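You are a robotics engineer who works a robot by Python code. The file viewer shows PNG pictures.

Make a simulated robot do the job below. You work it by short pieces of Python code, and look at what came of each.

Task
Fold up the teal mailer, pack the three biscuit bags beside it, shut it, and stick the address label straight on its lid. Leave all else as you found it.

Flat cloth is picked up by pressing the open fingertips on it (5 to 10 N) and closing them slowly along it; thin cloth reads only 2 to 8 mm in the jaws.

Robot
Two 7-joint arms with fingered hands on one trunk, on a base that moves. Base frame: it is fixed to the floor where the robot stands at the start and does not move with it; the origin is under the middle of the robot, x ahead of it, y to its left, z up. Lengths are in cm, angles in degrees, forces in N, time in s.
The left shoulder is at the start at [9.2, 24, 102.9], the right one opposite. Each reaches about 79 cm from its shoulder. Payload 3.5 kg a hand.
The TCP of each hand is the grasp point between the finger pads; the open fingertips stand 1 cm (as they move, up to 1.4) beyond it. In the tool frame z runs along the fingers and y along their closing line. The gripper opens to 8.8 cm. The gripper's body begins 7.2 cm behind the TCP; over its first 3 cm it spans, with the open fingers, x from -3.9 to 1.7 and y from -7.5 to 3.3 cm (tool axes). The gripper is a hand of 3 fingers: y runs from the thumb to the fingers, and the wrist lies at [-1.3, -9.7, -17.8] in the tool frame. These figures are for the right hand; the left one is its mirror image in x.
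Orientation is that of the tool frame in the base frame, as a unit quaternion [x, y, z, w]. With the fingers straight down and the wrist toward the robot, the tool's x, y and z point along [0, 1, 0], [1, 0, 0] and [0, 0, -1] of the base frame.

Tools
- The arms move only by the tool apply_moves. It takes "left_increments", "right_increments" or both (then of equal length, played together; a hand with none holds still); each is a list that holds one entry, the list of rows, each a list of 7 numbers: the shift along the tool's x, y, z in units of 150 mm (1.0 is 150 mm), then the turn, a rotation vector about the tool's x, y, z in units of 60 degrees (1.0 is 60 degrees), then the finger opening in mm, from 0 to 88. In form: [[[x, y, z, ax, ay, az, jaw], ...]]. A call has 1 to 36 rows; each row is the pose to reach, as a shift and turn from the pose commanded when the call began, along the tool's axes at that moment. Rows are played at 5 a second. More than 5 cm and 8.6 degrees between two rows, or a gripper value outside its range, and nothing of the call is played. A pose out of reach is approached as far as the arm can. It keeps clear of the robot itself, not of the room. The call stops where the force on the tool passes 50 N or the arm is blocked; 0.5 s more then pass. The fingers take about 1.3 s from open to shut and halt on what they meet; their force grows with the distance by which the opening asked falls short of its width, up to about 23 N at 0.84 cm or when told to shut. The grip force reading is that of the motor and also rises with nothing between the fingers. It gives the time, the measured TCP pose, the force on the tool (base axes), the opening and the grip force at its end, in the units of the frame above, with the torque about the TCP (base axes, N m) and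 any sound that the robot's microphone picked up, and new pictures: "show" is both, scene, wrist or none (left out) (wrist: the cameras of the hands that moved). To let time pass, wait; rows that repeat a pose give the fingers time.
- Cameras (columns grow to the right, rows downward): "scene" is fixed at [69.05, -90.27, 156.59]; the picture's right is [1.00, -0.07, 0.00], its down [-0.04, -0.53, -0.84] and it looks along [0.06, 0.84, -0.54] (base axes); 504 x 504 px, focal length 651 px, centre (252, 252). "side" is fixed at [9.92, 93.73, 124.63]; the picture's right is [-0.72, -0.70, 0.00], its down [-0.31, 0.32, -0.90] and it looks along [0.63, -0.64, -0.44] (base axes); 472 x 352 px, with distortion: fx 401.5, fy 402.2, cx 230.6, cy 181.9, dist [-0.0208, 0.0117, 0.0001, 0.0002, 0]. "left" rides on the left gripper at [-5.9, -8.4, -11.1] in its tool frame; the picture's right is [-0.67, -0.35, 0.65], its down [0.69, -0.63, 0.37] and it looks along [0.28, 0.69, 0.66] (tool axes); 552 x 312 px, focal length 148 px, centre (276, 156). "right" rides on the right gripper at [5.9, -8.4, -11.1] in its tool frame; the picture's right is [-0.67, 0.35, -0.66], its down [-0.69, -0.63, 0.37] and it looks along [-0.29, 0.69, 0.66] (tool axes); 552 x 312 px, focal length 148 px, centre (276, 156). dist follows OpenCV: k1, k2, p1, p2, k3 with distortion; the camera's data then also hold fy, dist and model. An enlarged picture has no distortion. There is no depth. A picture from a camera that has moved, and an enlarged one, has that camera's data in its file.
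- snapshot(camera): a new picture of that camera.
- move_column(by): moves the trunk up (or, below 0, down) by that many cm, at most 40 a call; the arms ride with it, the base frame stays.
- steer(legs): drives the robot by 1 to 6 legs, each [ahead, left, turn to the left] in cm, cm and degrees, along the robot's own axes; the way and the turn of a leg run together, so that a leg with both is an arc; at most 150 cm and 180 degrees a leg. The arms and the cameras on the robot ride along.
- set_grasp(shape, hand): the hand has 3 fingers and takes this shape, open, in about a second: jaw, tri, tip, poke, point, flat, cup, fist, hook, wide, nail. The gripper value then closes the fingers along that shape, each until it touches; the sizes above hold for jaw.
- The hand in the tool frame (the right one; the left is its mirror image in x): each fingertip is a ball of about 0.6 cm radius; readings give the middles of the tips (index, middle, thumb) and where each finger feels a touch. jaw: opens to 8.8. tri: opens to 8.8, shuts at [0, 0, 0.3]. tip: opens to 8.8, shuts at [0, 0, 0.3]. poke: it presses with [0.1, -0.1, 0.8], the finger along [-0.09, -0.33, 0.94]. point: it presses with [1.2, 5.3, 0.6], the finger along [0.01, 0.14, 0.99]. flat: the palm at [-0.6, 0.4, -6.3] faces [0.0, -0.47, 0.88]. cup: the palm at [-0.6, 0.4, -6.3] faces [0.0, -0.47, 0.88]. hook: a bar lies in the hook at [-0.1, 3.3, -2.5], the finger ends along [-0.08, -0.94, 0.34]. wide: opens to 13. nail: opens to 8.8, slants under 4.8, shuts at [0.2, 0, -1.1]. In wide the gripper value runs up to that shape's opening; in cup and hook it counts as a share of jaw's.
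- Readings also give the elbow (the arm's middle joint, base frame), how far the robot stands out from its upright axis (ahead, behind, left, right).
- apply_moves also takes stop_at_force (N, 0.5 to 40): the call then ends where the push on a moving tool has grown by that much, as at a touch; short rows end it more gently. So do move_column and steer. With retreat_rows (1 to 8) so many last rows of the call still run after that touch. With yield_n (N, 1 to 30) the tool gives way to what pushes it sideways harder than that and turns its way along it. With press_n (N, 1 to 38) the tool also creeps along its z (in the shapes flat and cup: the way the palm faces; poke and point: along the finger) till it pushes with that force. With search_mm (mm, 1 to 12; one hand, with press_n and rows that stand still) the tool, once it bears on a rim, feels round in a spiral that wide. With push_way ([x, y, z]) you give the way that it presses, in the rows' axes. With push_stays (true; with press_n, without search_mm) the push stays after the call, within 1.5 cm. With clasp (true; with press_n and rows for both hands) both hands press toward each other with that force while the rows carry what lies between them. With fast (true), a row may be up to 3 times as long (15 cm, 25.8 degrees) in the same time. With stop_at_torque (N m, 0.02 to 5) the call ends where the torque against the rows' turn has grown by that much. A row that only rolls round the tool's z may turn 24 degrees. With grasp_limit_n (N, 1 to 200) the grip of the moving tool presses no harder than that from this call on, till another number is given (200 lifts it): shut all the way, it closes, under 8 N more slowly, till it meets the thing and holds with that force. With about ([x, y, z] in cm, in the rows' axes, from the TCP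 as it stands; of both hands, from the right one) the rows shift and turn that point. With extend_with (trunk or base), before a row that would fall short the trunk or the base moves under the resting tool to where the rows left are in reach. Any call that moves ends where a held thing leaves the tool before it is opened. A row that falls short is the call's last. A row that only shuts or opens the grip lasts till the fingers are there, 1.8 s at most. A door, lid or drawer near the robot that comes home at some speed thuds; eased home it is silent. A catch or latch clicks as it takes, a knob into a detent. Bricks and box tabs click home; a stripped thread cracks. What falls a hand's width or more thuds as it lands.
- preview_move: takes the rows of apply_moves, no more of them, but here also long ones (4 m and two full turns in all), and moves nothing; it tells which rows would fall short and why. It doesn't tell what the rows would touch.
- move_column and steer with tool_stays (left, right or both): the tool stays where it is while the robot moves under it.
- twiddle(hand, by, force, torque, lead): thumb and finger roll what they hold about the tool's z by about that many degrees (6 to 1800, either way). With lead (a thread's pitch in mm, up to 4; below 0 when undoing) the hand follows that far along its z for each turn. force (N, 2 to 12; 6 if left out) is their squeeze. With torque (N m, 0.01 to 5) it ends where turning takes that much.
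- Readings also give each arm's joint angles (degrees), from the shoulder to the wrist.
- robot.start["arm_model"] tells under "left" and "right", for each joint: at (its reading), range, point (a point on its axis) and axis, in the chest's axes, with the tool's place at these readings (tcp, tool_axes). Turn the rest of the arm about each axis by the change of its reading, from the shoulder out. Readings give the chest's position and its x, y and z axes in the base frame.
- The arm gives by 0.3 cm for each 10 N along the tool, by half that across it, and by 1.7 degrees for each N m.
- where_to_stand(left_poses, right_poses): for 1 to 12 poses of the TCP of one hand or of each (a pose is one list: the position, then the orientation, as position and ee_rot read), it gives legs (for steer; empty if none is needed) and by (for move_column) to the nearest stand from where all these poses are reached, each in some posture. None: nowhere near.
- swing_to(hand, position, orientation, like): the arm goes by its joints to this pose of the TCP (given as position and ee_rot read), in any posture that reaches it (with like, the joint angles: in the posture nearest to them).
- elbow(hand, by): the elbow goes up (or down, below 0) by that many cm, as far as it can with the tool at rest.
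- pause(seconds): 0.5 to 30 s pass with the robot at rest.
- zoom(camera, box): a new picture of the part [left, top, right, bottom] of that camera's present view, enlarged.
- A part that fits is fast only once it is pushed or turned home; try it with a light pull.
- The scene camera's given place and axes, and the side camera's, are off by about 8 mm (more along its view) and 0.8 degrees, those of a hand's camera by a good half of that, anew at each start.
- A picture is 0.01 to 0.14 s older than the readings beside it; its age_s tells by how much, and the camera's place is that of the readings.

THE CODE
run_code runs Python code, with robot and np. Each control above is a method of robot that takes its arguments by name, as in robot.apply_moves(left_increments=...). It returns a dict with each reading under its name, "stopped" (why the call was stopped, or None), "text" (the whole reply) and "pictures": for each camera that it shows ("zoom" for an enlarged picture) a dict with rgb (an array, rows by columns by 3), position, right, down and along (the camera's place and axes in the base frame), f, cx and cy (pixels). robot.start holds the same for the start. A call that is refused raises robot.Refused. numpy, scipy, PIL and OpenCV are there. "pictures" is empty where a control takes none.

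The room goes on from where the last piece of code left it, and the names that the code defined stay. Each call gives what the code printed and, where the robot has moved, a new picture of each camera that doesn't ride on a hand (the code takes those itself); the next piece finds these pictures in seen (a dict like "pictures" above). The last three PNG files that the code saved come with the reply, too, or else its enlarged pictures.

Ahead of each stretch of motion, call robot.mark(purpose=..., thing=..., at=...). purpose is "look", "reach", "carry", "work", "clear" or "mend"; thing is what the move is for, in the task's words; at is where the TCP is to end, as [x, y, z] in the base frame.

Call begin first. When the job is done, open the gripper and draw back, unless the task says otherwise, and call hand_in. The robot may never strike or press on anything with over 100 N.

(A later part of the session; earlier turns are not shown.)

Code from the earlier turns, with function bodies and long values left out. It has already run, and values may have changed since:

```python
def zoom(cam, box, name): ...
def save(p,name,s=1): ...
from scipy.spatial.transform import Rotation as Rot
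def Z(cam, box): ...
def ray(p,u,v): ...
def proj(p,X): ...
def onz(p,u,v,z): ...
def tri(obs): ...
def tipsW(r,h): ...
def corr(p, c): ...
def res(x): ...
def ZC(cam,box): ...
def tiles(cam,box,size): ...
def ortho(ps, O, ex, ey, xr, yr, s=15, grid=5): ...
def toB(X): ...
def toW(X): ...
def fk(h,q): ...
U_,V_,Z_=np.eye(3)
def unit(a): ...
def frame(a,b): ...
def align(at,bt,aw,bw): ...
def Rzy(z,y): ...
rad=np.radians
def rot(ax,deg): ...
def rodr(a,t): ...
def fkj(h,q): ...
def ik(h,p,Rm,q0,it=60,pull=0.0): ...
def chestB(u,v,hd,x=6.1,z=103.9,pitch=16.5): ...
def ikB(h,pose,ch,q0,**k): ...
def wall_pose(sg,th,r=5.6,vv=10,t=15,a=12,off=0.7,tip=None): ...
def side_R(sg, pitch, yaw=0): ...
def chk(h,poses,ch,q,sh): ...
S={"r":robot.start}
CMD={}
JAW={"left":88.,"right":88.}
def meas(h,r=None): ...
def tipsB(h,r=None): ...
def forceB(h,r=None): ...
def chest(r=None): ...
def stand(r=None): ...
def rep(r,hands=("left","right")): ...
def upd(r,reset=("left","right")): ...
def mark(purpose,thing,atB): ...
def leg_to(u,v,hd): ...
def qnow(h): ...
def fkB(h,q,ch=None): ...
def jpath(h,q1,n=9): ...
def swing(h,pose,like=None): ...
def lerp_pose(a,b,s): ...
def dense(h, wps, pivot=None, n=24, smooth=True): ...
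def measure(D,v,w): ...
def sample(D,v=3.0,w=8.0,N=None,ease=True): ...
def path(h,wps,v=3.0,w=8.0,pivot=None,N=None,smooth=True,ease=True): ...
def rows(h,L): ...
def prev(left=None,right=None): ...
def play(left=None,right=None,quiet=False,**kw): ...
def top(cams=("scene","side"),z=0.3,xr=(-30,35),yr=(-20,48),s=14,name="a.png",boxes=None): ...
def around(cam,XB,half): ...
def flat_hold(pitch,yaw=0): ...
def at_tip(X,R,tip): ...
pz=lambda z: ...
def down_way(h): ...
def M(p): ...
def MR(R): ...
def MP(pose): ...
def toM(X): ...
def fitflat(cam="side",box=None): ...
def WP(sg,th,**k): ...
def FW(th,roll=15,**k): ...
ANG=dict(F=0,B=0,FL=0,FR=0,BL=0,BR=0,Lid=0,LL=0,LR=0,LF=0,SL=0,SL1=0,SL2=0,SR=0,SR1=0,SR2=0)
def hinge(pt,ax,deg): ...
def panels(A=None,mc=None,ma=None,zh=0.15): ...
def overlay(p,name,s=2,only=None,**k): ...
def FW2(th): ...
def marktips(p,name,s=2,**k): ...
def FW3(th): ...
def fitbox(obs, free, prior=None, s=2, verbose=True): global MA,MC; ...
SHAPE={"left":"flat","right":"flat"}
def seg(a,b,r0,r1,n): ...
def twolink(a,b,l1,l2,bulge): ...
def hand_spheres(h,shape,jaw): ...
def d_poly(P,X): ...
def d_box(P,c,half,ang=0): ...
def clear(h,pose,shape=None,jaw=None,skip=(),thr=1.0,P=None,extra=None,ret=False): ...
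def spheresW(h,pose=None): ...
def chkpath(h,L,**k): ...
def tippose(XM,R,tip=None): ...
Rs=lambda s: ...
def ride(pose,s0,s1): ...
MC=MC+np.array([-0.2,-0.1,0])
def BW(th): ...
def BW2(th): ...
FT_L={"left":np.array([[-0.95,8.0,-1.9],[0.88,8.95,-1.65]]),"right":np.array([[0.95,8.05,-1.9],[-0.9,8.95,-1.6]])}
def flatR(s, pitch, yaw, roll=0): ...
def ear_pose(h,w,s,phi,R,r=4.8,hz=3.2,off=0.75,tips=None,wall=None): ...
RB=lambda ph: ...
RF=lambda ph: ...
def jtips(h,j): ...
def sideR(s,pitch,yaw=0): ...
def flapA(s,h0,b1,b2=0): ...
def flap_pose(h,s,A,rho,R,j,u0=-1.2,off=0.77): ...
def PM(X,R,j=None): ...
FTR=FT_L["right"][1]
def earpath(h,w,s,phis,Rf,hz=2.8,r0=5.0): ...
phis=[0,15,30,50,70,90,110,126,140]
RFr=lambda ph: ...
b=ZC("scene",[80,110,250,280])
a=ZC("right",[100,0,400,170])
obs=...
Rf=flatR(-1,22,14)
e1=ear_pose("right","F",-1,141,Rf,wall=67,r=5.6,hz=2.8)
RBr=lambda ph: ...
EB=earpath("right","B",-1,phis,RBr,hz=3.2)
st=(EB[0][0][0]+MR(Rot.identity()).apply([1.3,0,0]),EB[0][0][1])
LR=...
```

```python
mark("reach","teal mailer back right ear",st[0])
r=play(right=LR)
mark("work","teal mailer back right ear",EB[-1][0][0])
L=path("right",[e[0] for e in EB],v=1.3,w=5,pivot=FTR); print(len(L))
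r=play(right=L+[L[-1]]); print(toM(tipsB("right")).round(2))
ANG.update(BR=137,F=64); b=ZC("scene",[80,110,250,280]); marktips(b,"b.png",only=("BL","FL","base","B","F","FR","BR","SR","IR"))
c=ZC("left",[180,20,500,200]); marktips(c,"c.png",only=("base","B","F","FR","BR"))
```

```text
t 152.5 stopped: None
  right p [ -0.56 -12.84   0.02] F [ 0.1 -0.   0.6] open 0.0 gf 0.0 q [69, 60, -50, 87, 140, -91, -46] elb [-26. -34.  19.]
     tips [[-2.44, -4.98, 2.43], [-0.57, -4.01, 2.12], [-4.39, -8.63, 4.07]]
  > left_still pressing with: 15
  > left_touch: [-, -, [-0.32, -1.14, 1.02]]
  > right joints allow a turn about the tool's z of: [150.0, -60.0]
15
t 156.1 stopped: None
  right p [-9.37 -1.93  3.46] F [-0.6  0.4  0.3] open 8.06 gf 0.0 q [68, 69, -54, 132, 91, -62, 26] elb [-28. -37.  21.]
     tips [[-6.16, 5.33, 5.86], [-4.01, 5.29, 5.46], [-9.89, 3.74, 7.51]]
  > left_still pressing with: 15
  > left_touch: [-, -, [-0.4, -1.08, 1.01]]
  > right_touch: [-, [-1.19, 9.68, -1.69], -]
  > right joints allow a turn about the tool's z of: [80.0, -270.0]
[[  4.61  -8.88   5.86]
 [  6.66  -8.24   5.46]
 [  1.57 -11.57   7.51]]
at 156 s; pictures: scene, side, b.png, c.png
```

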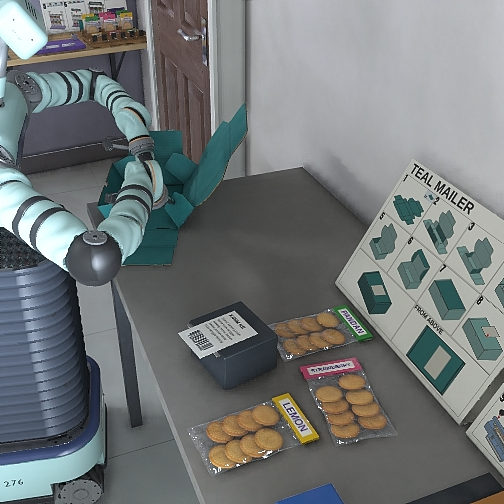

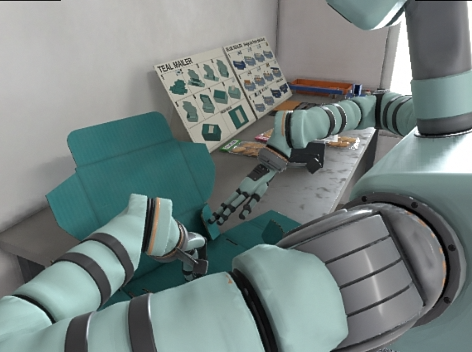

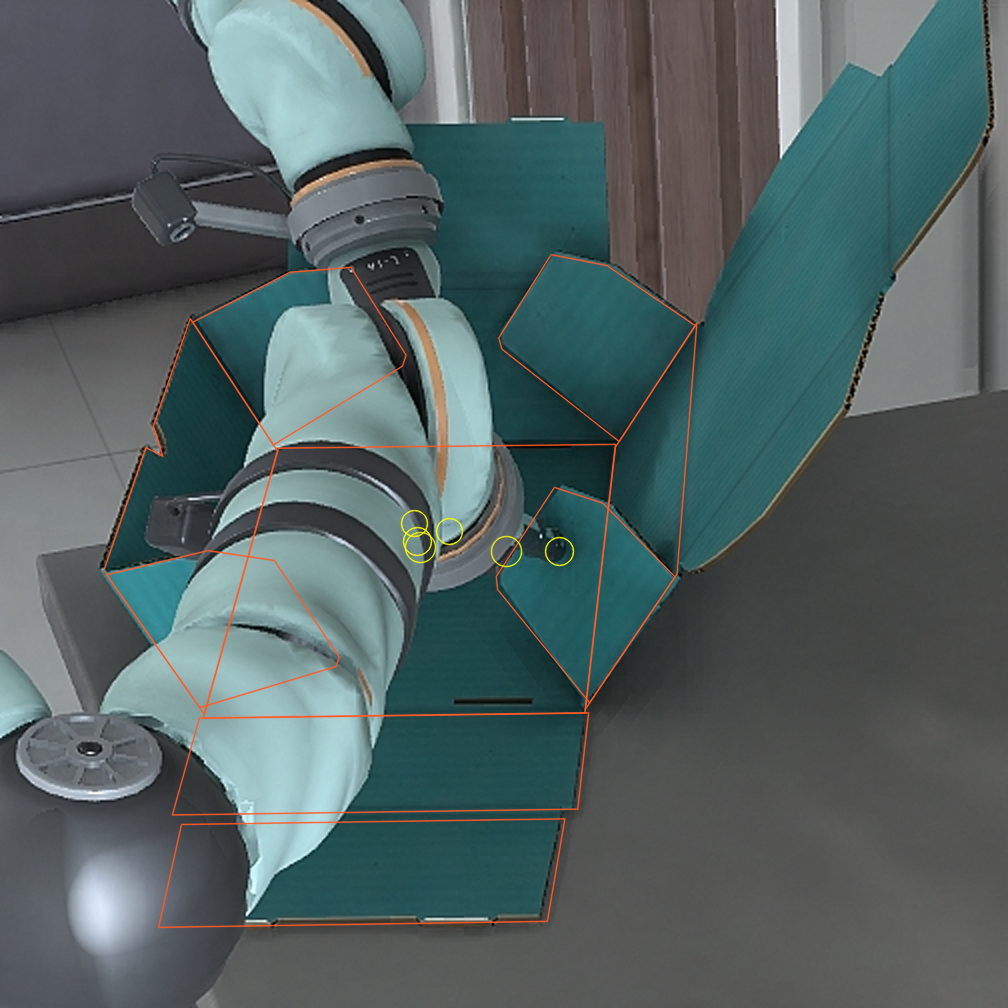

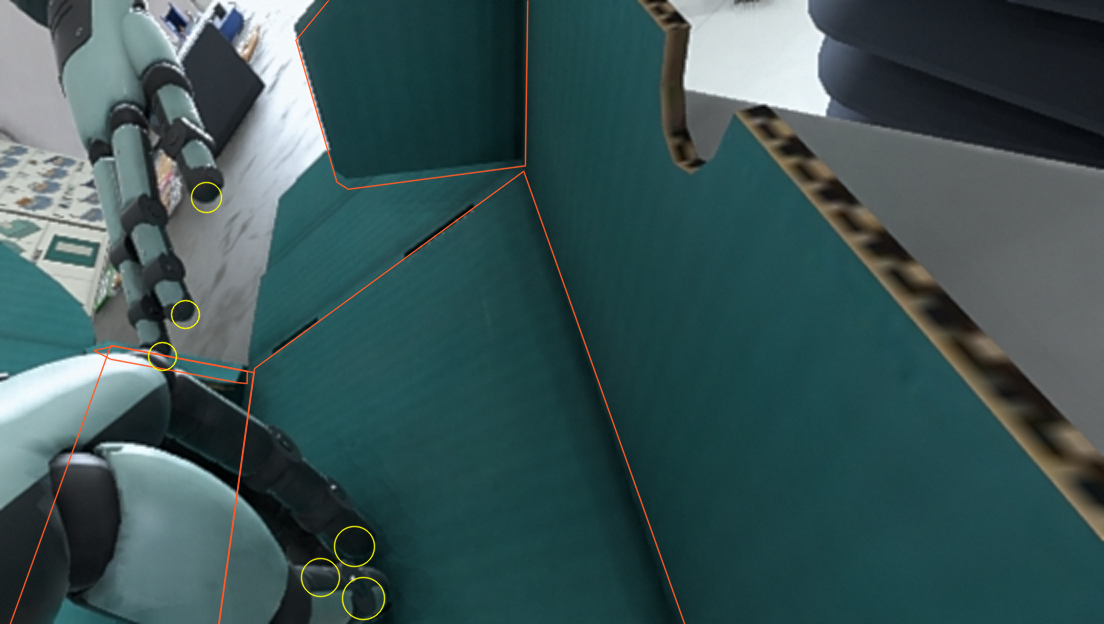

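```python
ANG.update(BR=69,FR=72,B=55.5,F=63)
def c2R(roll,pitch=7,yaw=0):
    z=np.array([0,np.cos(rad(pitch)),-np.sin(rad(pitch))]); R=Rzy(z,U_); return MR(rot(Z_,yaw)*rot(z,-roll)*R)
print(MR(Rot.identity()).inv().apply(c2R(10).apply(np.eye(3))).round(2))
c2a=(M([0.3,-12.3,11.2]),c2R(6),88.); c2b=(M([-0.6,-12,7.3]),c2R(12),12.)
for st in (None,(-56,17,-15),(-57,22,-18)):
    ch=chest() if st is None else chestB(*st); print(st)
    q=qnow("right")
    for ps in (c2a,c2b):
        for _ in range(2): q,e,J=ikB("right",ps[:2],ch,q,pull=.1)
        print("  R",q.round(0),round(e,2),J[3].round(0),J[5].round(0))
    q=np.array([57,98,-83,116,12,85,4.])
    for ps in (flap_pose("left",1,flapA(1,47,4),5.7,sideR(1,22,22),80.),flap_pose("left",1,flapA(1,90,0),5.7,sideR(1,28,15),80.),(M([0,11.7,3.5]),sideR(1,85,8))):
        for _ in range(1): q,e,J=ikB("left",ps[:2],ch,q,pull=.1)
        print("  L",q.round(0),round(e,2),J[3].round(0),J[5].round(0))
```

```text
[[-0.17  0.12  0.98]
 [ 0.98  0.02  0.17]
 [-0.    0.99 -0.12]]
None
  R [  7.  23. -17. 144.  46. -45.  83.] 0.81 [-48. -21.  -4.] [-26. -11.  11.]
  R [  3.  27. -22. 139.  44. -26.  67.] 0.0 [-51. -23.  -3.] [-27. -10.   6.]
  L [ 49.  91. -78.  91.   0. 102.   6.] 0.0 [-21.  63.  24.] [-2. 58.  3.]
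  L [ 55.  95. -73. 109.   4.  79.  21.] 0.0 [-21.  63.  27.] [-2. 50. 10.]
  L [ 90.  89. -86. 120. -63.  48. 105.] 0.0 [-16.  59.  30.] [-1. 37. 20.]
(-56, 17, -15)
  R [ 24.  30. -22. 131.  47. -38.  89.] 0.0 [-48. -23.  -2.] [-26. -11.  11.]
  R [ 20.  31. -27. 126.  46. -23.  73.] 0.0 [-51. -24.  -2.] [-27. -10.   6.]
  L [ 50.  89. -77.  84.   3. 104.   8.] 0.0 [-22.  62.  24.] [-2. 58.  3.]
  L [ 56.  94. -73. 101.   5.  82.  22.] 0.0 [-22.  62.  27.] [-2. 50. 10.]
  L [ 90.  88. -87. 111. -59.  51.  99.] 0.0 [-18.  58.  30.] [-1. 37. 20.]
(-57, 22, -18)
  R [ 29.  40. -23. 125.  58. -29.  83.] 0.0 [-50. -23.   2.] [-26. -11.  11.]
  R [ 27.  42. -30. 121.  58. -13.  67.] 0.0 [-51. -24.   2.] [-27. -10.   6.]
  L [ 50.  90. -78.  89.   9.  96.   7.] 0.0 [-21.  65.  24.] [-2. 58.  3.]
  L [ 57.  93. -73. 104.  11.  74.  22.] 0.0 [-21.  65.  26.] [-2. 50. 10.]
  L [ 98.  85. -96. 111. -57.  45. 105.] 0.0 [-15.  59.  31.] [-1. 37. 20.]
at 156 s; pictures: none, as the robot has not moved
```

```python
s0=stand(); s1=np.array([-56.5,19,-15.])
c2pre=(M([0.6,-14.5,13.0]),c2R(5))
pd=ride(c2pre,s1,s0); print(toM(pd[0]))
Rm1=lerp_pose(CMD["right"],pd,.15)[1]; Rm2=lerp_pose(CMD["right"],pd,.55)[1]
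LR=path("right",[tippose([6.0,-13.5,6],Rm1,FTR),tippose([7,-18,9],lerp_pose(CMD["right"],pd,.3)[1],FTR),pd],v=3.2,pivot=FTR); chkpath("right",LR[2:],thr=1.5); print(len(LR)); prev(right=LR)
for s in (0,.5,1): print(clear("right",ride(pd,s0,s0+(s1-s0)*s),"jaw",jaw=88,thr=2.5,extra=spheresW("left")))
print(leg_to(*s1))
```

```text
[  8.00330658 -12.66850682  13.        ]
   row 0 {'BR': ('indextip', 0.3)}
   row 9 {'LR': ('middletip', 1.1)}
   row 10 {'LR': ('middletip', -0.4)}
   row 11 {'LR': ('middle', -0.8)}
14
every row is in reach
right fingertips at the last pose, as now bent (base frame): [[69.2, 42.8, 92.9], [70.4, 43.0, 91.1], [65.8, 41.1, 95.2]]
{'Lid': ('middletip', 2.0), 'LR': ('middle', 1.3)}
{}
{}
[-7.1, 3.1, -5.0]
at 156 s; pictures: scene, side
```

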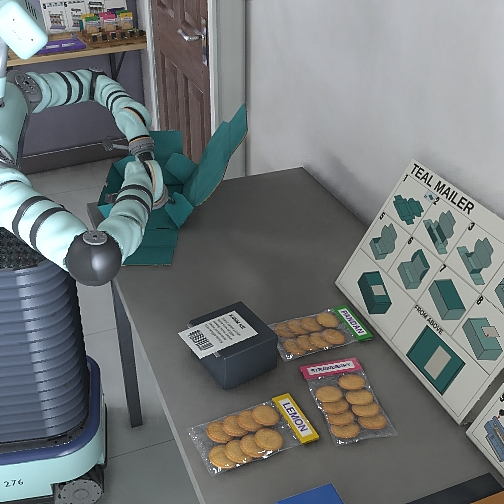

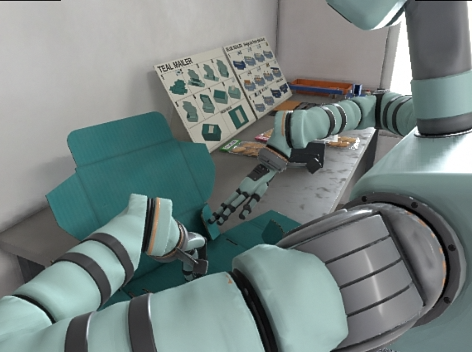

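```python
c2pre=(M([-1.0,-19.5,12.0]),c2R(5)); pd=ride(c2pre,s1,s0)
LR=path("right",[tippose([6.0,-13.5,6],lerp_pose(CMD["right"],pd,.12)[1],FTR),tippose([7,-18.5,8],lerp_pose(CMD["right"],pd,.3)[1],FTR),pd],v=3.2,pivot=FTR); chkpath("right",LR[2:],thr=1.5); prev(right=LR)
mark("reach","teal mailer right ears",M([0.5,-12,9]))
r=play(right=LR,quiet=True)
r=upd(robot.steer(legs=[leg_to(*s1)],tool_stays="left")); rep(r); print(stand())
r=robot.set_grasp(shape="jaw",hand="right"); S["r"]=r; SHAPE["right"]="jaw"; JAW["right"]=88.
b=ZC("scene",[80,110,250,280]); marktips(b,"b.png",only=("BL","FL","base","B","F","FR","BR","SR","IR"))
c=ZC("left",[180,20,500,200]); marktips(c,"c.png",only=("base","B","F","FR","BR"))
a=ZC("right",[60,20,440,235]); marktips(a,"a.png",only=("base","B","F","FR","BR"))
```

```text
row 0 {'BR': ('indextip', 1.0)}
   row 10 {'LR': ('middletip', 0.9)}
   row 11 {'LR': ('middletip', 0.5)}
every row is in reach
right fingertips at the last pose, as now bent (base frame): [[67.9, 37.7, 91.9], [69.0, 37.9, 90.1], [64.5, 36.0, 94.2]]
t 162.3 stopped: None
  left p [-7.21 17.06  1.25] F [-4.3  1.6 14. ] open 0.42 gf 0.0 q [67, 67, -55, 121, -117, 57, 163] elb [-14.  56.  19.]
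     tips [[-7.54, 16.14, 0.98], [-6.1, 16.39, 1.06], [-7.39, 17.92, 0.92]]
  right p [-14.49  -3.37  11.85] F [-0.2  0.3  0.4] open 8.06 gf 0.1 q [28, 73, -33, 134, 145, 12, -6] elb [-51. -35.  15.]
     tips [[-7.66, -7.67, 13.77], [-6.58, -7.87, 11.95], [-11.38, -8.02, 16.04]]
  > left_still pressing with: 15
  > left_touch: [-, -, [-0.33, -1.21, 0.97]]
[-56.23994336  19.41163119 -14.94118558]
at 168 s; pictures: scene, side, b.png, c.png, a.png
```

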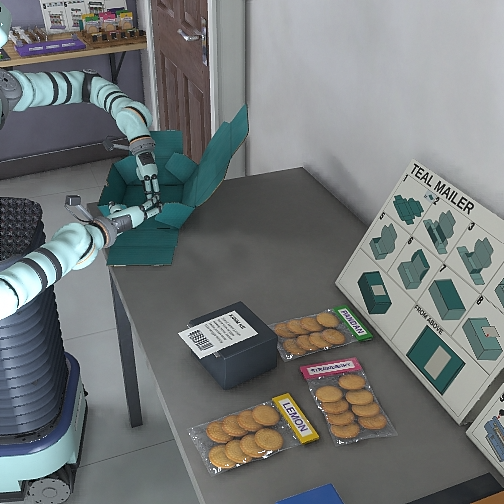

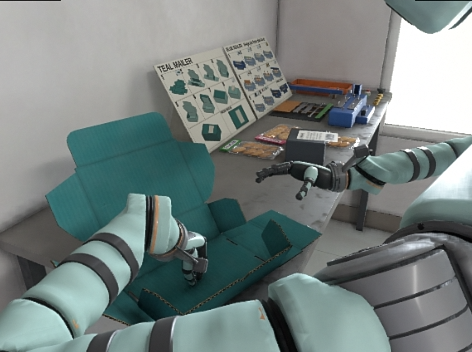

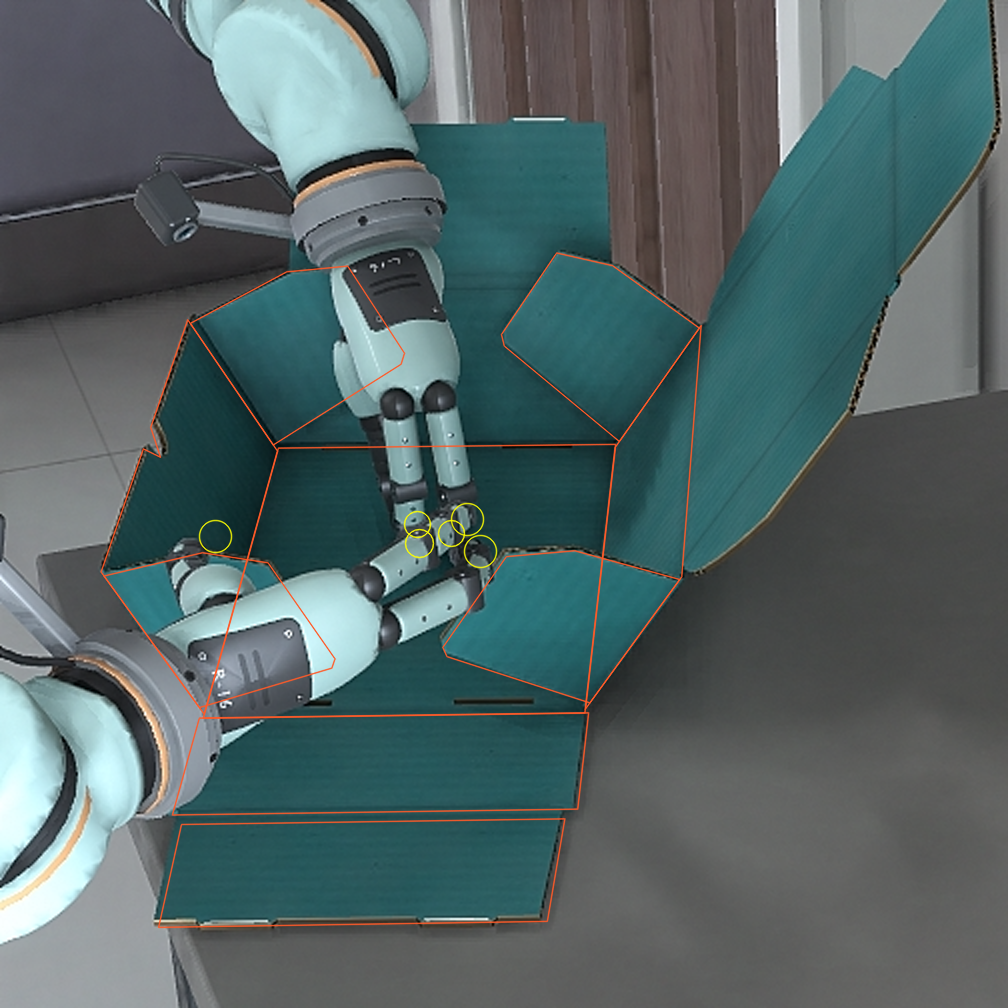

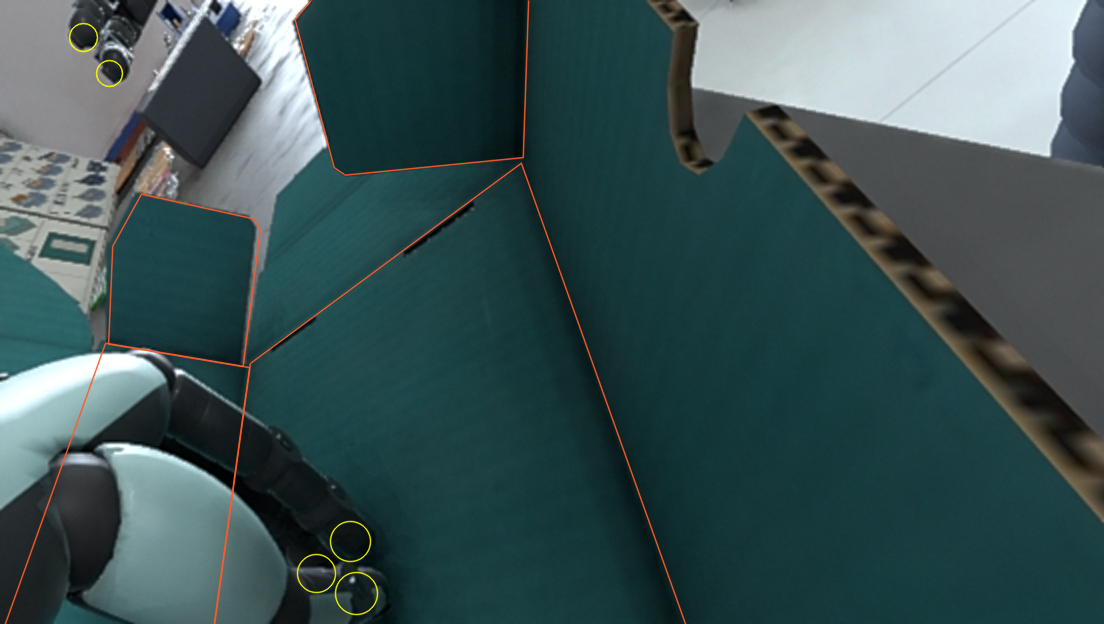

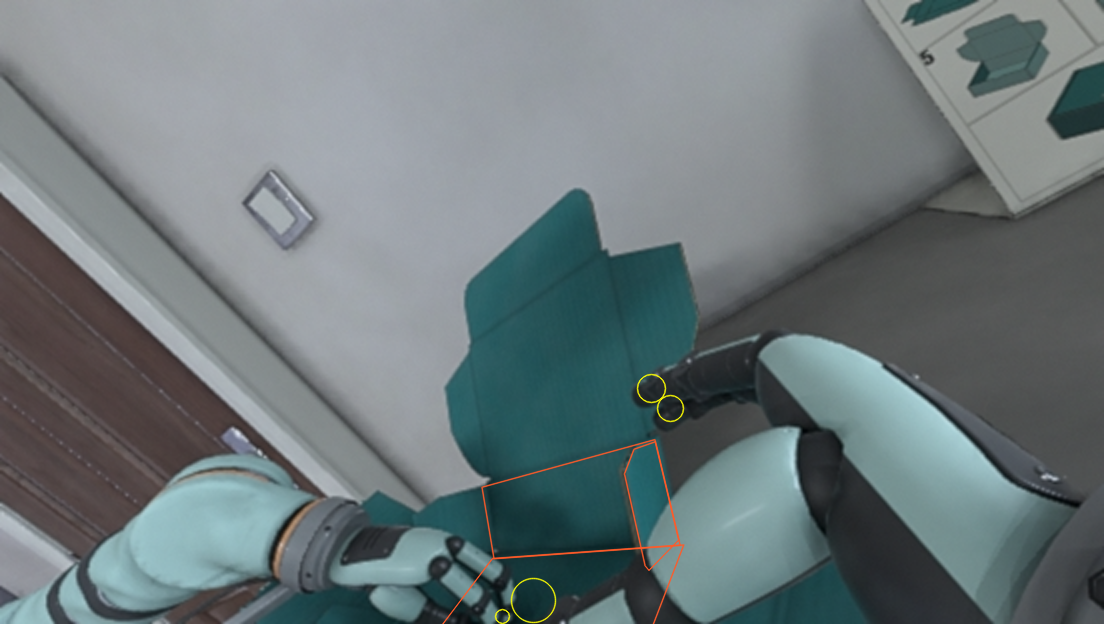

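```python
def eartop(w,s_,A,side="R"):
    T=panels(A)[w+side][0]; k=-1 if w=="F" else 1; sg=-1 if side=="R" else 1
    h=np.interp(s_,[0,4.8,7.2],[7.1,6.75,5.5]); X=(T@[k*(7.6+h),sg*(11.7+s_),0.15,1])[:3]
    d=unit(T[:3,:3]@[k*(-1.25),sg*2.4,0]); n=unit(Z_-d*d[2]); return toM(X), MR(Rot.identity()).inv().apply(n)
def c2pose(F,B,sF,sB,lift=0.0,sink=0.2):
    A=dict(ANG,F=F,B=B); Xf,nf=eartop("F",sF,A); Xb,nb=eartop("B",sB,A)
    Xf=Xf+nf*0.72+[0,0,lift-sink]; Xb=Xb+nb*0.72-[0,0,sink]
    def tp(j): return np.array([-0.95,np.interp(j,[0,88],[2.5,5.4]),-1.9]),np.array([0.2,np.interp(j,[0,88],[-1.3,-4.6]),-1.6])
    dist=np.hypot(*(Xb-Xf)[[0,2]]); j=min(np.arange(0,88.1,1),key=lambda j:abs(np.linalg.norm((tp(j)[0]-tp(j)[1])[:2])-dist))
    f,t=tp(j); roll=np.degrees(np.arctan2(Xb[2]-Xf[2],Xb[0]-Xf[0])+np.arctan2(t[0]-f[0],f[1]-t[1]))
    R=c2R(roll,pitch=6); Xb[1]=(Xb[1]+Xf[1])/2
    return (M(Xb)-R.apply(f),R,float(j)),A,roll
keys=[(63,55.5,5.6,6.3,1.0),(63,61,5.6,6.3,0.7),(63,66,5.8,6.3,0),(71,73,5.8,6.1,0),(80,81,5.7,5.9,0),(87,87,5.6,5.7,0),(91,91,5.5,5.6,0)]
C2=[c2pose(*k) for k in keys]; q=qnow("right")
for ps,A,ro in C2:
    q,e,J=ikB("right",ps[:2],chest(),q); print(A["F"],A["B"],toM(ps[0]).round(2),ps[2],round(ro,1),clear("right",ps,P=panels(A),extra=spheresW("left"),thr=1.2),q.round(0),round(e,2), "L",clear("left",meas("left"),P=panels(A),skip=("base","table"),thr=1.2))
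p0_=C2[0][0]; above=(p0_[0]+[0,0,1.2],p0_[1],88.)
LR=path("right",[(p0_[0]+MR(Rot.identity()).apply([-0.5,-2.5,2.3]),p0_[1],88.),above],v=2.5); chkpath("right",LR); prev(right=LR+[c[0] for c in C2])
```

```text
63 55.5 [  0.76 -11.72   9.41] 88.0 2.7 {'FR': ('thumb', 0.4), 'BR': ('middle', -0.4)} [ 47.  61. -54. 128. 146.  26. -16.] 0.03 L {}
63 61 [ -0.09 -11.74   9.21] 88.0 3.0 {'FR': ('thumb', 0.1), 'BR': ('middle', -0.3)} [ 46.  61. -54. 130. 145.  26. -16.] 0.02 L {}
63 66 [ -0.87 -11.8    8.75] 88.0 5.4 {'FR': ('thumb', -0.6), 'BR': ('middle', -0.3)} [ 42.  60. -53. 130. 141.  25. -17.] 0.0 L {}
71 73 [ -0.76 -11.79   8.36] 60.0 6.6 {'FR': ('thumb', -0.7), 'BR': ('middle', -0.4)} [ 41.  59. -52. 129. 139.  24. -16.] 0.0 L {}
80 81 [ -0.69 -11.78   7.76] 30.0 9.4 {'FR': ('thumb', -0.8), 'BR': ('middle', -0.4)} [ 38.  57. -49. 127. 135.  20. -16.] 0.0 L {}
87 87 [ -0.64 -11.77   7.21] 10.0 13.7 {'FR': ('thumb', -0.7), 'BR': ('middle', -0.4)} [ 34.  53. -45. 124. 130.  15. -15.] 0.01 L {}
91 91 [ -0.72 -11.76   6.85] 0.0 16.1 {'FR': ('thumb', -0.6), 'BR': ('middle', -0.4), 'IR': ('wrist', 0.6), 'table': ('flange', 1.0)} [ 31.  50. -43. 123. 127.  11. -14.] 0.0 L {}
   row 4 {'BR': ('middle', 0.8)}
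every row is in reach
right fingertips at the last pose, as now bent (base frame): [[57.0, 45.9, 86.7], [57.4, 45.8, 85.3], [47.5, 45.7, 83.5]]
at 170 s; pictures: scene, side
```

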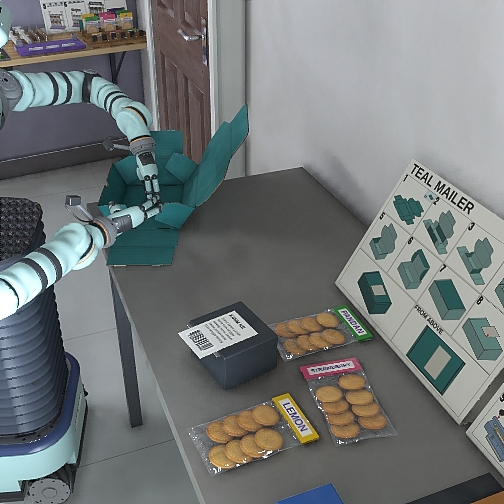

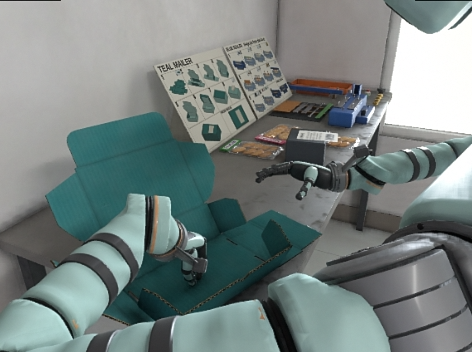

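```python
import inspect
def c2pose(F,B,sF,sB,lift=0.0,sink=0.2,pitch=8):
    A=dict(ANG,F=F,B=B); Xf,nf=eartop("F",sF,A); Xb,nb=eartop("B",sB,A)
    Xf=Xf+nf*0.8+[0,0,lift-sink]; Xb=Xb+nb*0.75-[0,0,sink]
    def tp(j): return np.array([-0.95,np.interp(j,[0,88],[2.5,5.4]),-1.9]),np.array([0.2,np.interp(j,[0,88],[-1.3,-4.6]),-1.6])
    dist=np.hypot(*(Xb-Xf)[[0,2]]); j=min(np.arange(0,88.1,1),key=lambda j:abs(np.linalg.norm((tp(j)[0]-tp(j)[1])[:2])-dist))
    f,t=tp(j); roll=np.degrees(np.arctan2(Xb[2]-Xf[2],Xb[0]-Xf[0])+np.arctan2(t[0]-f[0],f[1]-t[1]))
    R=c2R(roll,pitch=pitch); Xb[1]=(Xb[1]+Xf[1])/2
    return (M(Xb)-R.apply(f),R,float(j)),A,roll
p0_=c2pose(63,55.5,5.6,6.3,1.1,0)[0]
above=(p0_[0]+[0,0,0.9],p0_[1],88.)
LR=path("right",[(p0_[0]+MR(Rot.identity()).apply([-0.5,-2.5,2.2]),p0_[1],88.),above],v=2.5)
r=play(right=LR,quiet=True)
mark("work","teal mailer right ears",p0_[0])
r=play(right=path("right",[(p0_[0]-[0,0,0.5],p0_[1],88.)],v=0.25,ease=False),stop_at_force=1.5)
print(toM(meas("right")[0]),toM(p0_[0]),toM(tipsB("right")).round(2))
b=ZC("scene",[100,170,220,270]); marktips(b,"b.png",only=("FR","BR"))
c=ZC("left",[180,10,380,123]); marktips(c,"c.png",only=("FR","BR"))
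a=ZC("side",[200,170,320,260]); marktips(a,"a.png",only=("FR","BR"))
```

```text
t 176.0 stopped: stopped in row 6 (right hand): the force on the tool changed by as much as was asked; the commanded pose now lies on the row's line, as far along as the tool got
  right p [-10.69   3.89   9.34] F [-0.4 -0.1  1.4] open 7.93 gf 0.1 q [53, 64, -60, 130, 144, 30, -13] elb [-42. -33.  14.]
     tips [[-5.88, 2.64, 9.96], [-5.82, 2.52, 8.57], [-15.47, 5.53, 9.15]]
  > left_still pressing with: 15
  > left_touch: [-, -, [-0.27, -1.06, 0.99]]
  > right_touch: [-, [-1.44, 5.34, -2.06], -]
  > right joints allow a turn about the tool's z of: [130.0, -20.0]
  > stopped in row 6 (right hand): the force on the tool changed by as much as was asked; the commanded pose now lies on the row's line, as far along as the tool got
[  0.76005787 -11.6765853    9.34      ] [  0.76736342 -11.69840111   9.64272021] [[  5.72 -11.35   9.96]
 [  5.82 -11.44   8.57]
 [ -4.3  -11.63   9.15]]
at 181 s; pictures: scene, side, b.png, c.png, a.png
```

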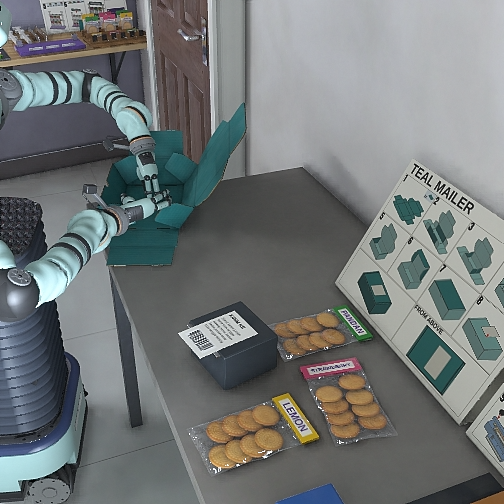

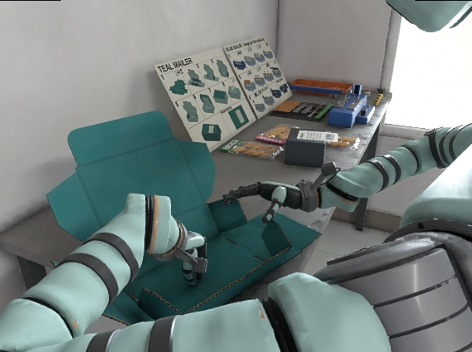

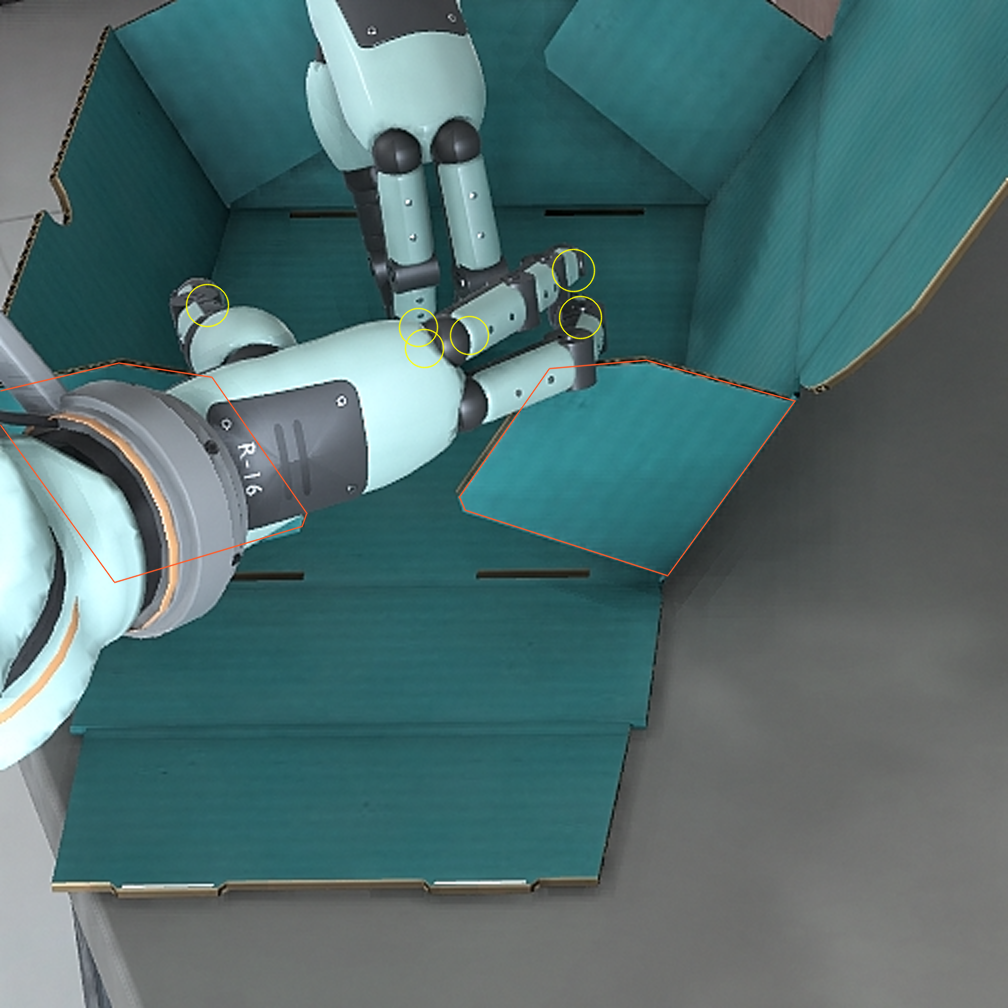

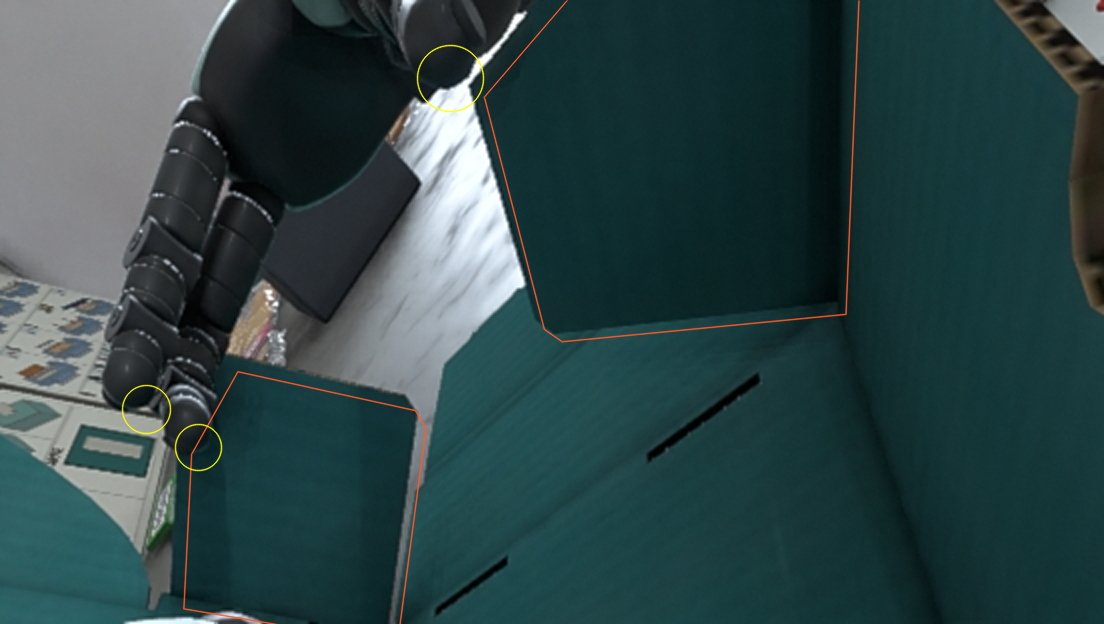

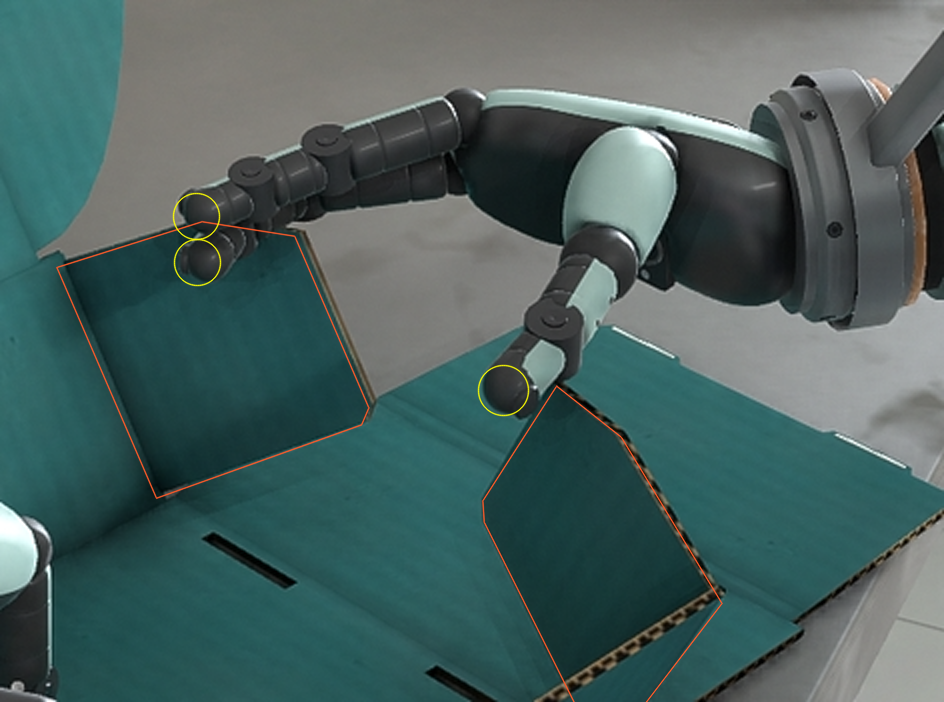

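```python
p1=ZC("scene",[80,110,250,280]); p2=ZC("side",[60,170,320,352])
marktips(p1,"a.png"); marktips(p2,"b.png")
pr=robot.snapshot(camera="right")["pictures"]["right"]; save(pr,"c.png",2)
rep(S["r"])
```

```text
t 176.0 stopped: stopped in row 6 (right hand): the force on the tool changed by as much as was asked; the commanded pose now lies on the row's line, as far along as the tool got
  left p [-7.26 17.09  1.35] F [-2.7 -0.1 15.4] open 0.38 gf 0.1 q [66, 67, -55, 121, -117, 57, 163] elb [-14.  56.  20.]
     tips [[-7.6, 16.17, 1.08], [-6.16, 16.42, 1.16], [-7.43, 17.77, 0.98]]
  right p [-10.69   3.89   9.34] F [-0.4 -0.1  1.4] open 7.93 gf 0.1 q [53, 64, -60, 130, 144, 30, -13] elb [-42. -33.  14.]
     tips [[-5.88, 2.64, 9.96], [-5.82, 2.52, 8.57], [-15.47, 5.53, 9.15]]
  > left_still pressing with: 15
  > left_touch: [-, -, [-0.27, -1.06, 0.99]]
  > right_touch: [-, [-1.44, 5.34, -2.06], -]
  > right joints allow a turn about the tool's z of: [130.0, -20.0]
  > stopped in row 6 (right hand): the force on the tool changed by as much as was asked; the commanded pose now lies on the row's line, as far along as the tool got
at 186 s; pictures: a.png, b.png, c.png
```

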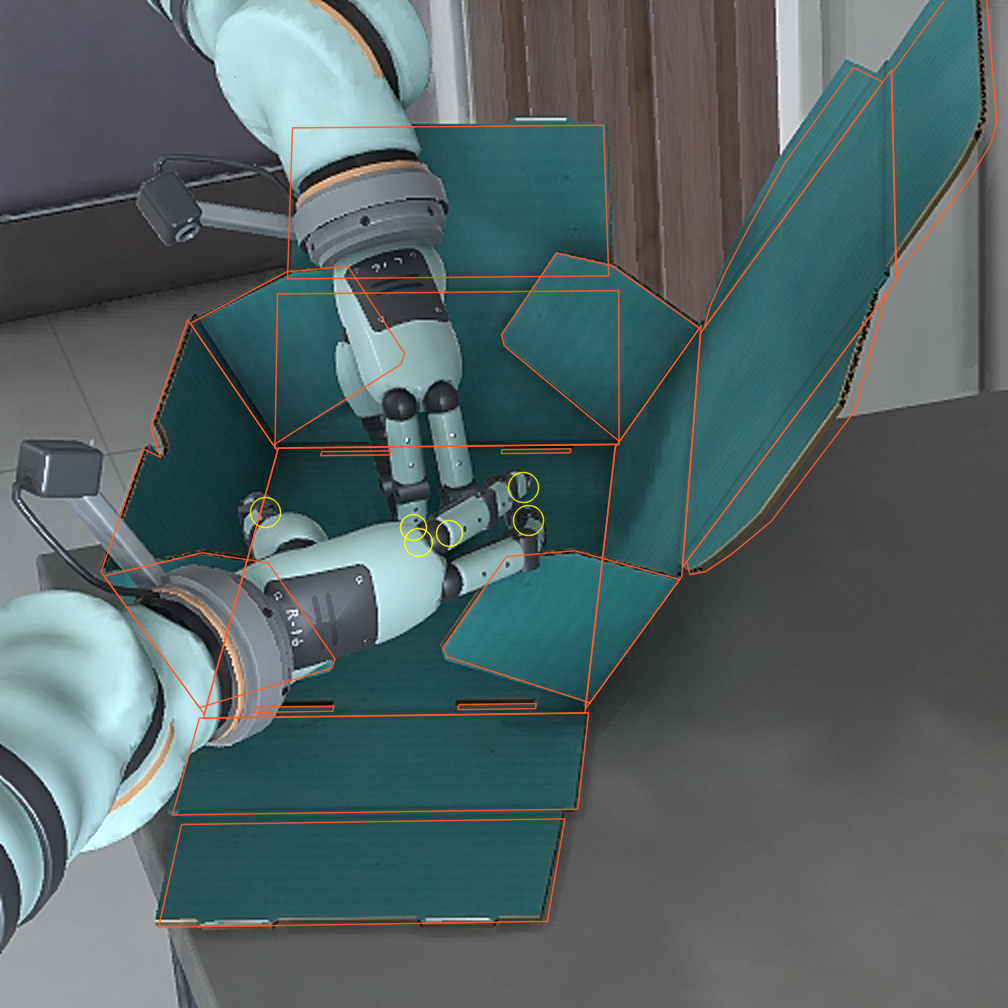

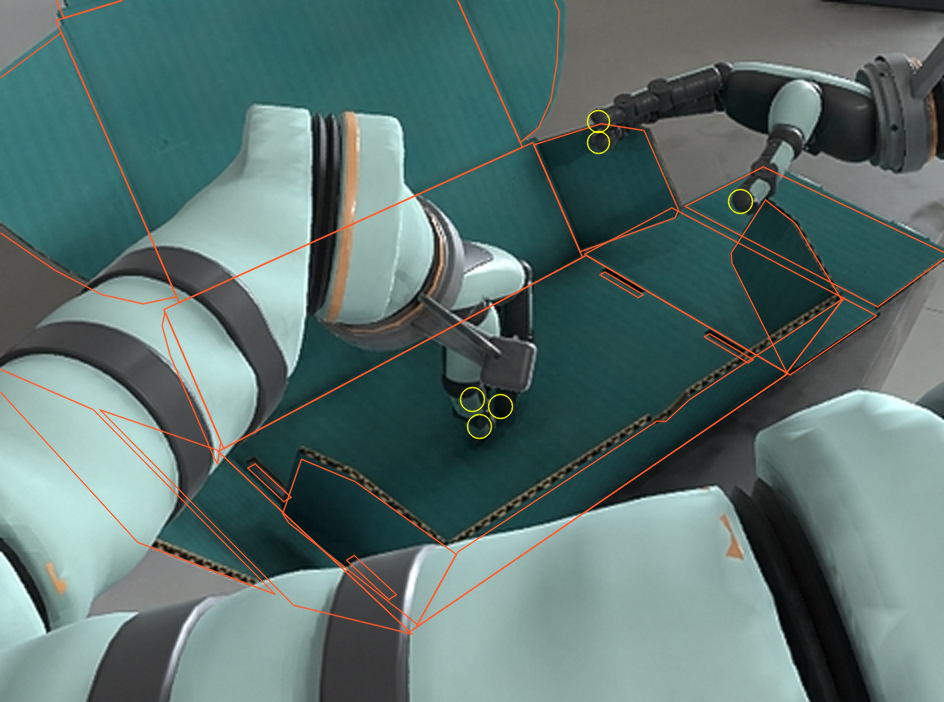

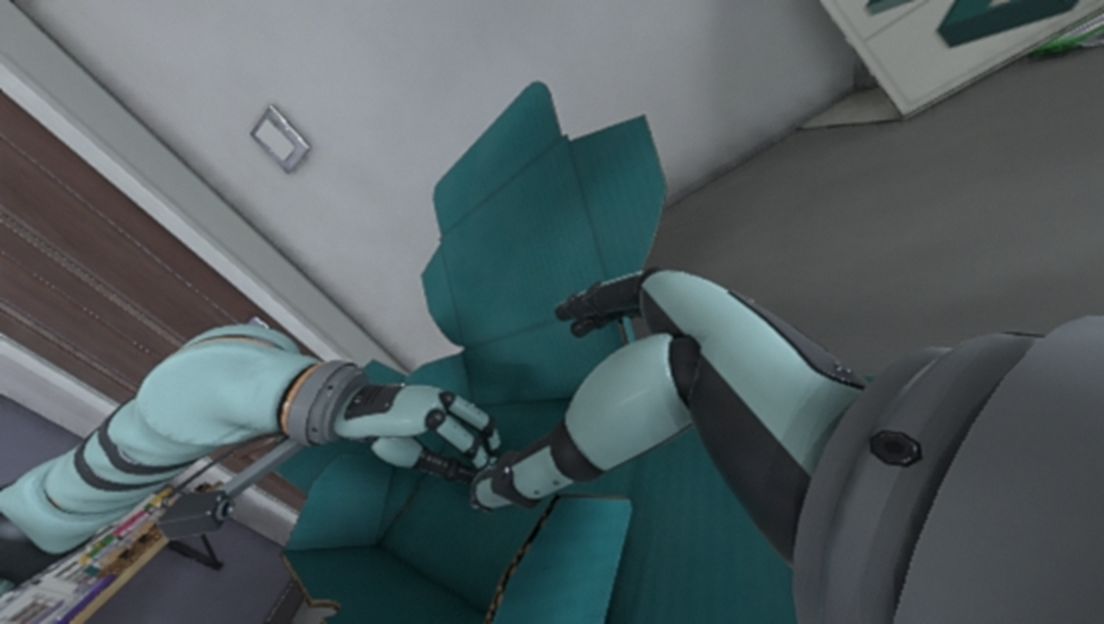

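```python
keys=[(63,61,5.6,6.3,.7,8),(63,66,5.8,6.3,0,8),(71,73,5.8,6.1,0,9.5),(80,81,5.7,5.9,0,11),(87,87,5.6,5.7,0,12.5)]
K=[]
q=qnow("right")
for F,B,sF,sB,lift,pi in keys:
    ps,A,roll=c2pose(F,B,sF,sB,lift,0.45,pi); K.append(ps)
    q,e,J=ikB("right",ps[:2],chest(),q)
    print(toM(ps[0]).round(2),ps[2],round(roll,1),np.round(q).astype(int),np.round(e,2),clear("right",ps,P=panels(A),extra=spheresW("left"),thr=1.0))
    print("    wrist",toM(ps[0]+ps[1].apply([-1.3,-9.7,-17.8])).round(1))
print(toM(meas("right")[0]), toM(CMD["right"][0]))
```

```text
[ -0.09 -11.72   8.94] 88.0 2.7 [ 51  64 -60 130 141  30 -13] 0.02 {'FR': ('thumb', -0.1), 'BR': ('middle', -0.5)}
    wrist [ -9.7 -29.6   9.7]
[ -0.87 -11.79   8.49] 88.0 5.1 [ 48  63 -59 130 137  29 -13] 0.0 {'FR': ('thumb', -0.7), 'BR': ('middle', -0.5)}
    wrist [-10.4 -29.7   8.8]
[ -0.77 -11.78   8.04] 60.0 6.3 [ 48  63 -60 130 137  29 -14] 0.01 {'FR': ('thumb', -0.8), 'BR': ('middle', -0.5)}
    wrist [-10.3 -29.7   8.7]
[ -0.7  -11.77   7.4 ] 30.0 8.9 [ 48  62 -60 129 135  28 -15] 0.03 {'FR': ('thumb', -0.9), 'BR': ('middle', -0.6)}
    wrist [-10.1 -29.8   8.1]
[ -0.65 -11.78   6.8 ] 10.0 13.1 [ 46  61 -58 127 131  25 -16] 0.0 {'FR': ('thumb', -0.8), 'BR': ('middle', -0.6)}
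    wrist [ -9.8 -29.9   7.3]
[  0.76005787 -11.6765853    9.34      ] [  0.76005787 -11.6765853    9.34      ]
at 186 s; pictures: none, as the robot has not moved
```

```python
mark("work","mailer: draw the front and back walls upright by their ears",K[-1][0])
L=path("right",K[:2],v=0.5,w=2,ease=False)
r=play(right=L,stop_at_force=14)
p1=ZC("scene",[80,110,250,280]); p2=ZC("side",[60,170,320,352])
ANG.update(B=66)
marktips(p1,"a.png"); marktips(p2,"b.png")
pr=robot.snapshot(camera="right")["pictures"]["right"]; save(pr,"c.png",2)
```

```text
t 187.5 stopped: None
  right p [-12.28   4.35   8.64] F [ 1.7 -1.8  3.7] open 7.93 gf 0.1 q [48, 64, -59, 132, 138, 30, -14] elb [-43. -33.  13.]
     tips [[-7.5, 3.14, 9.5], [-7.45, 2.97, 8.03], [-16.97, 6.04, 8.38]]
  > left_still pressing with: 15
  > left_touch: [-, -, [-0.46, -1.11, 0.94]]
  > right_touch: [-, [-1.52, 5.39, -2.25], [-0.36, -4.75, -1.63]]
  > right joints allow a turn about the tool's z of: [140.0, -20.0]
at 191 s; pictures: scene, side, a.png, b.png, c.png
```

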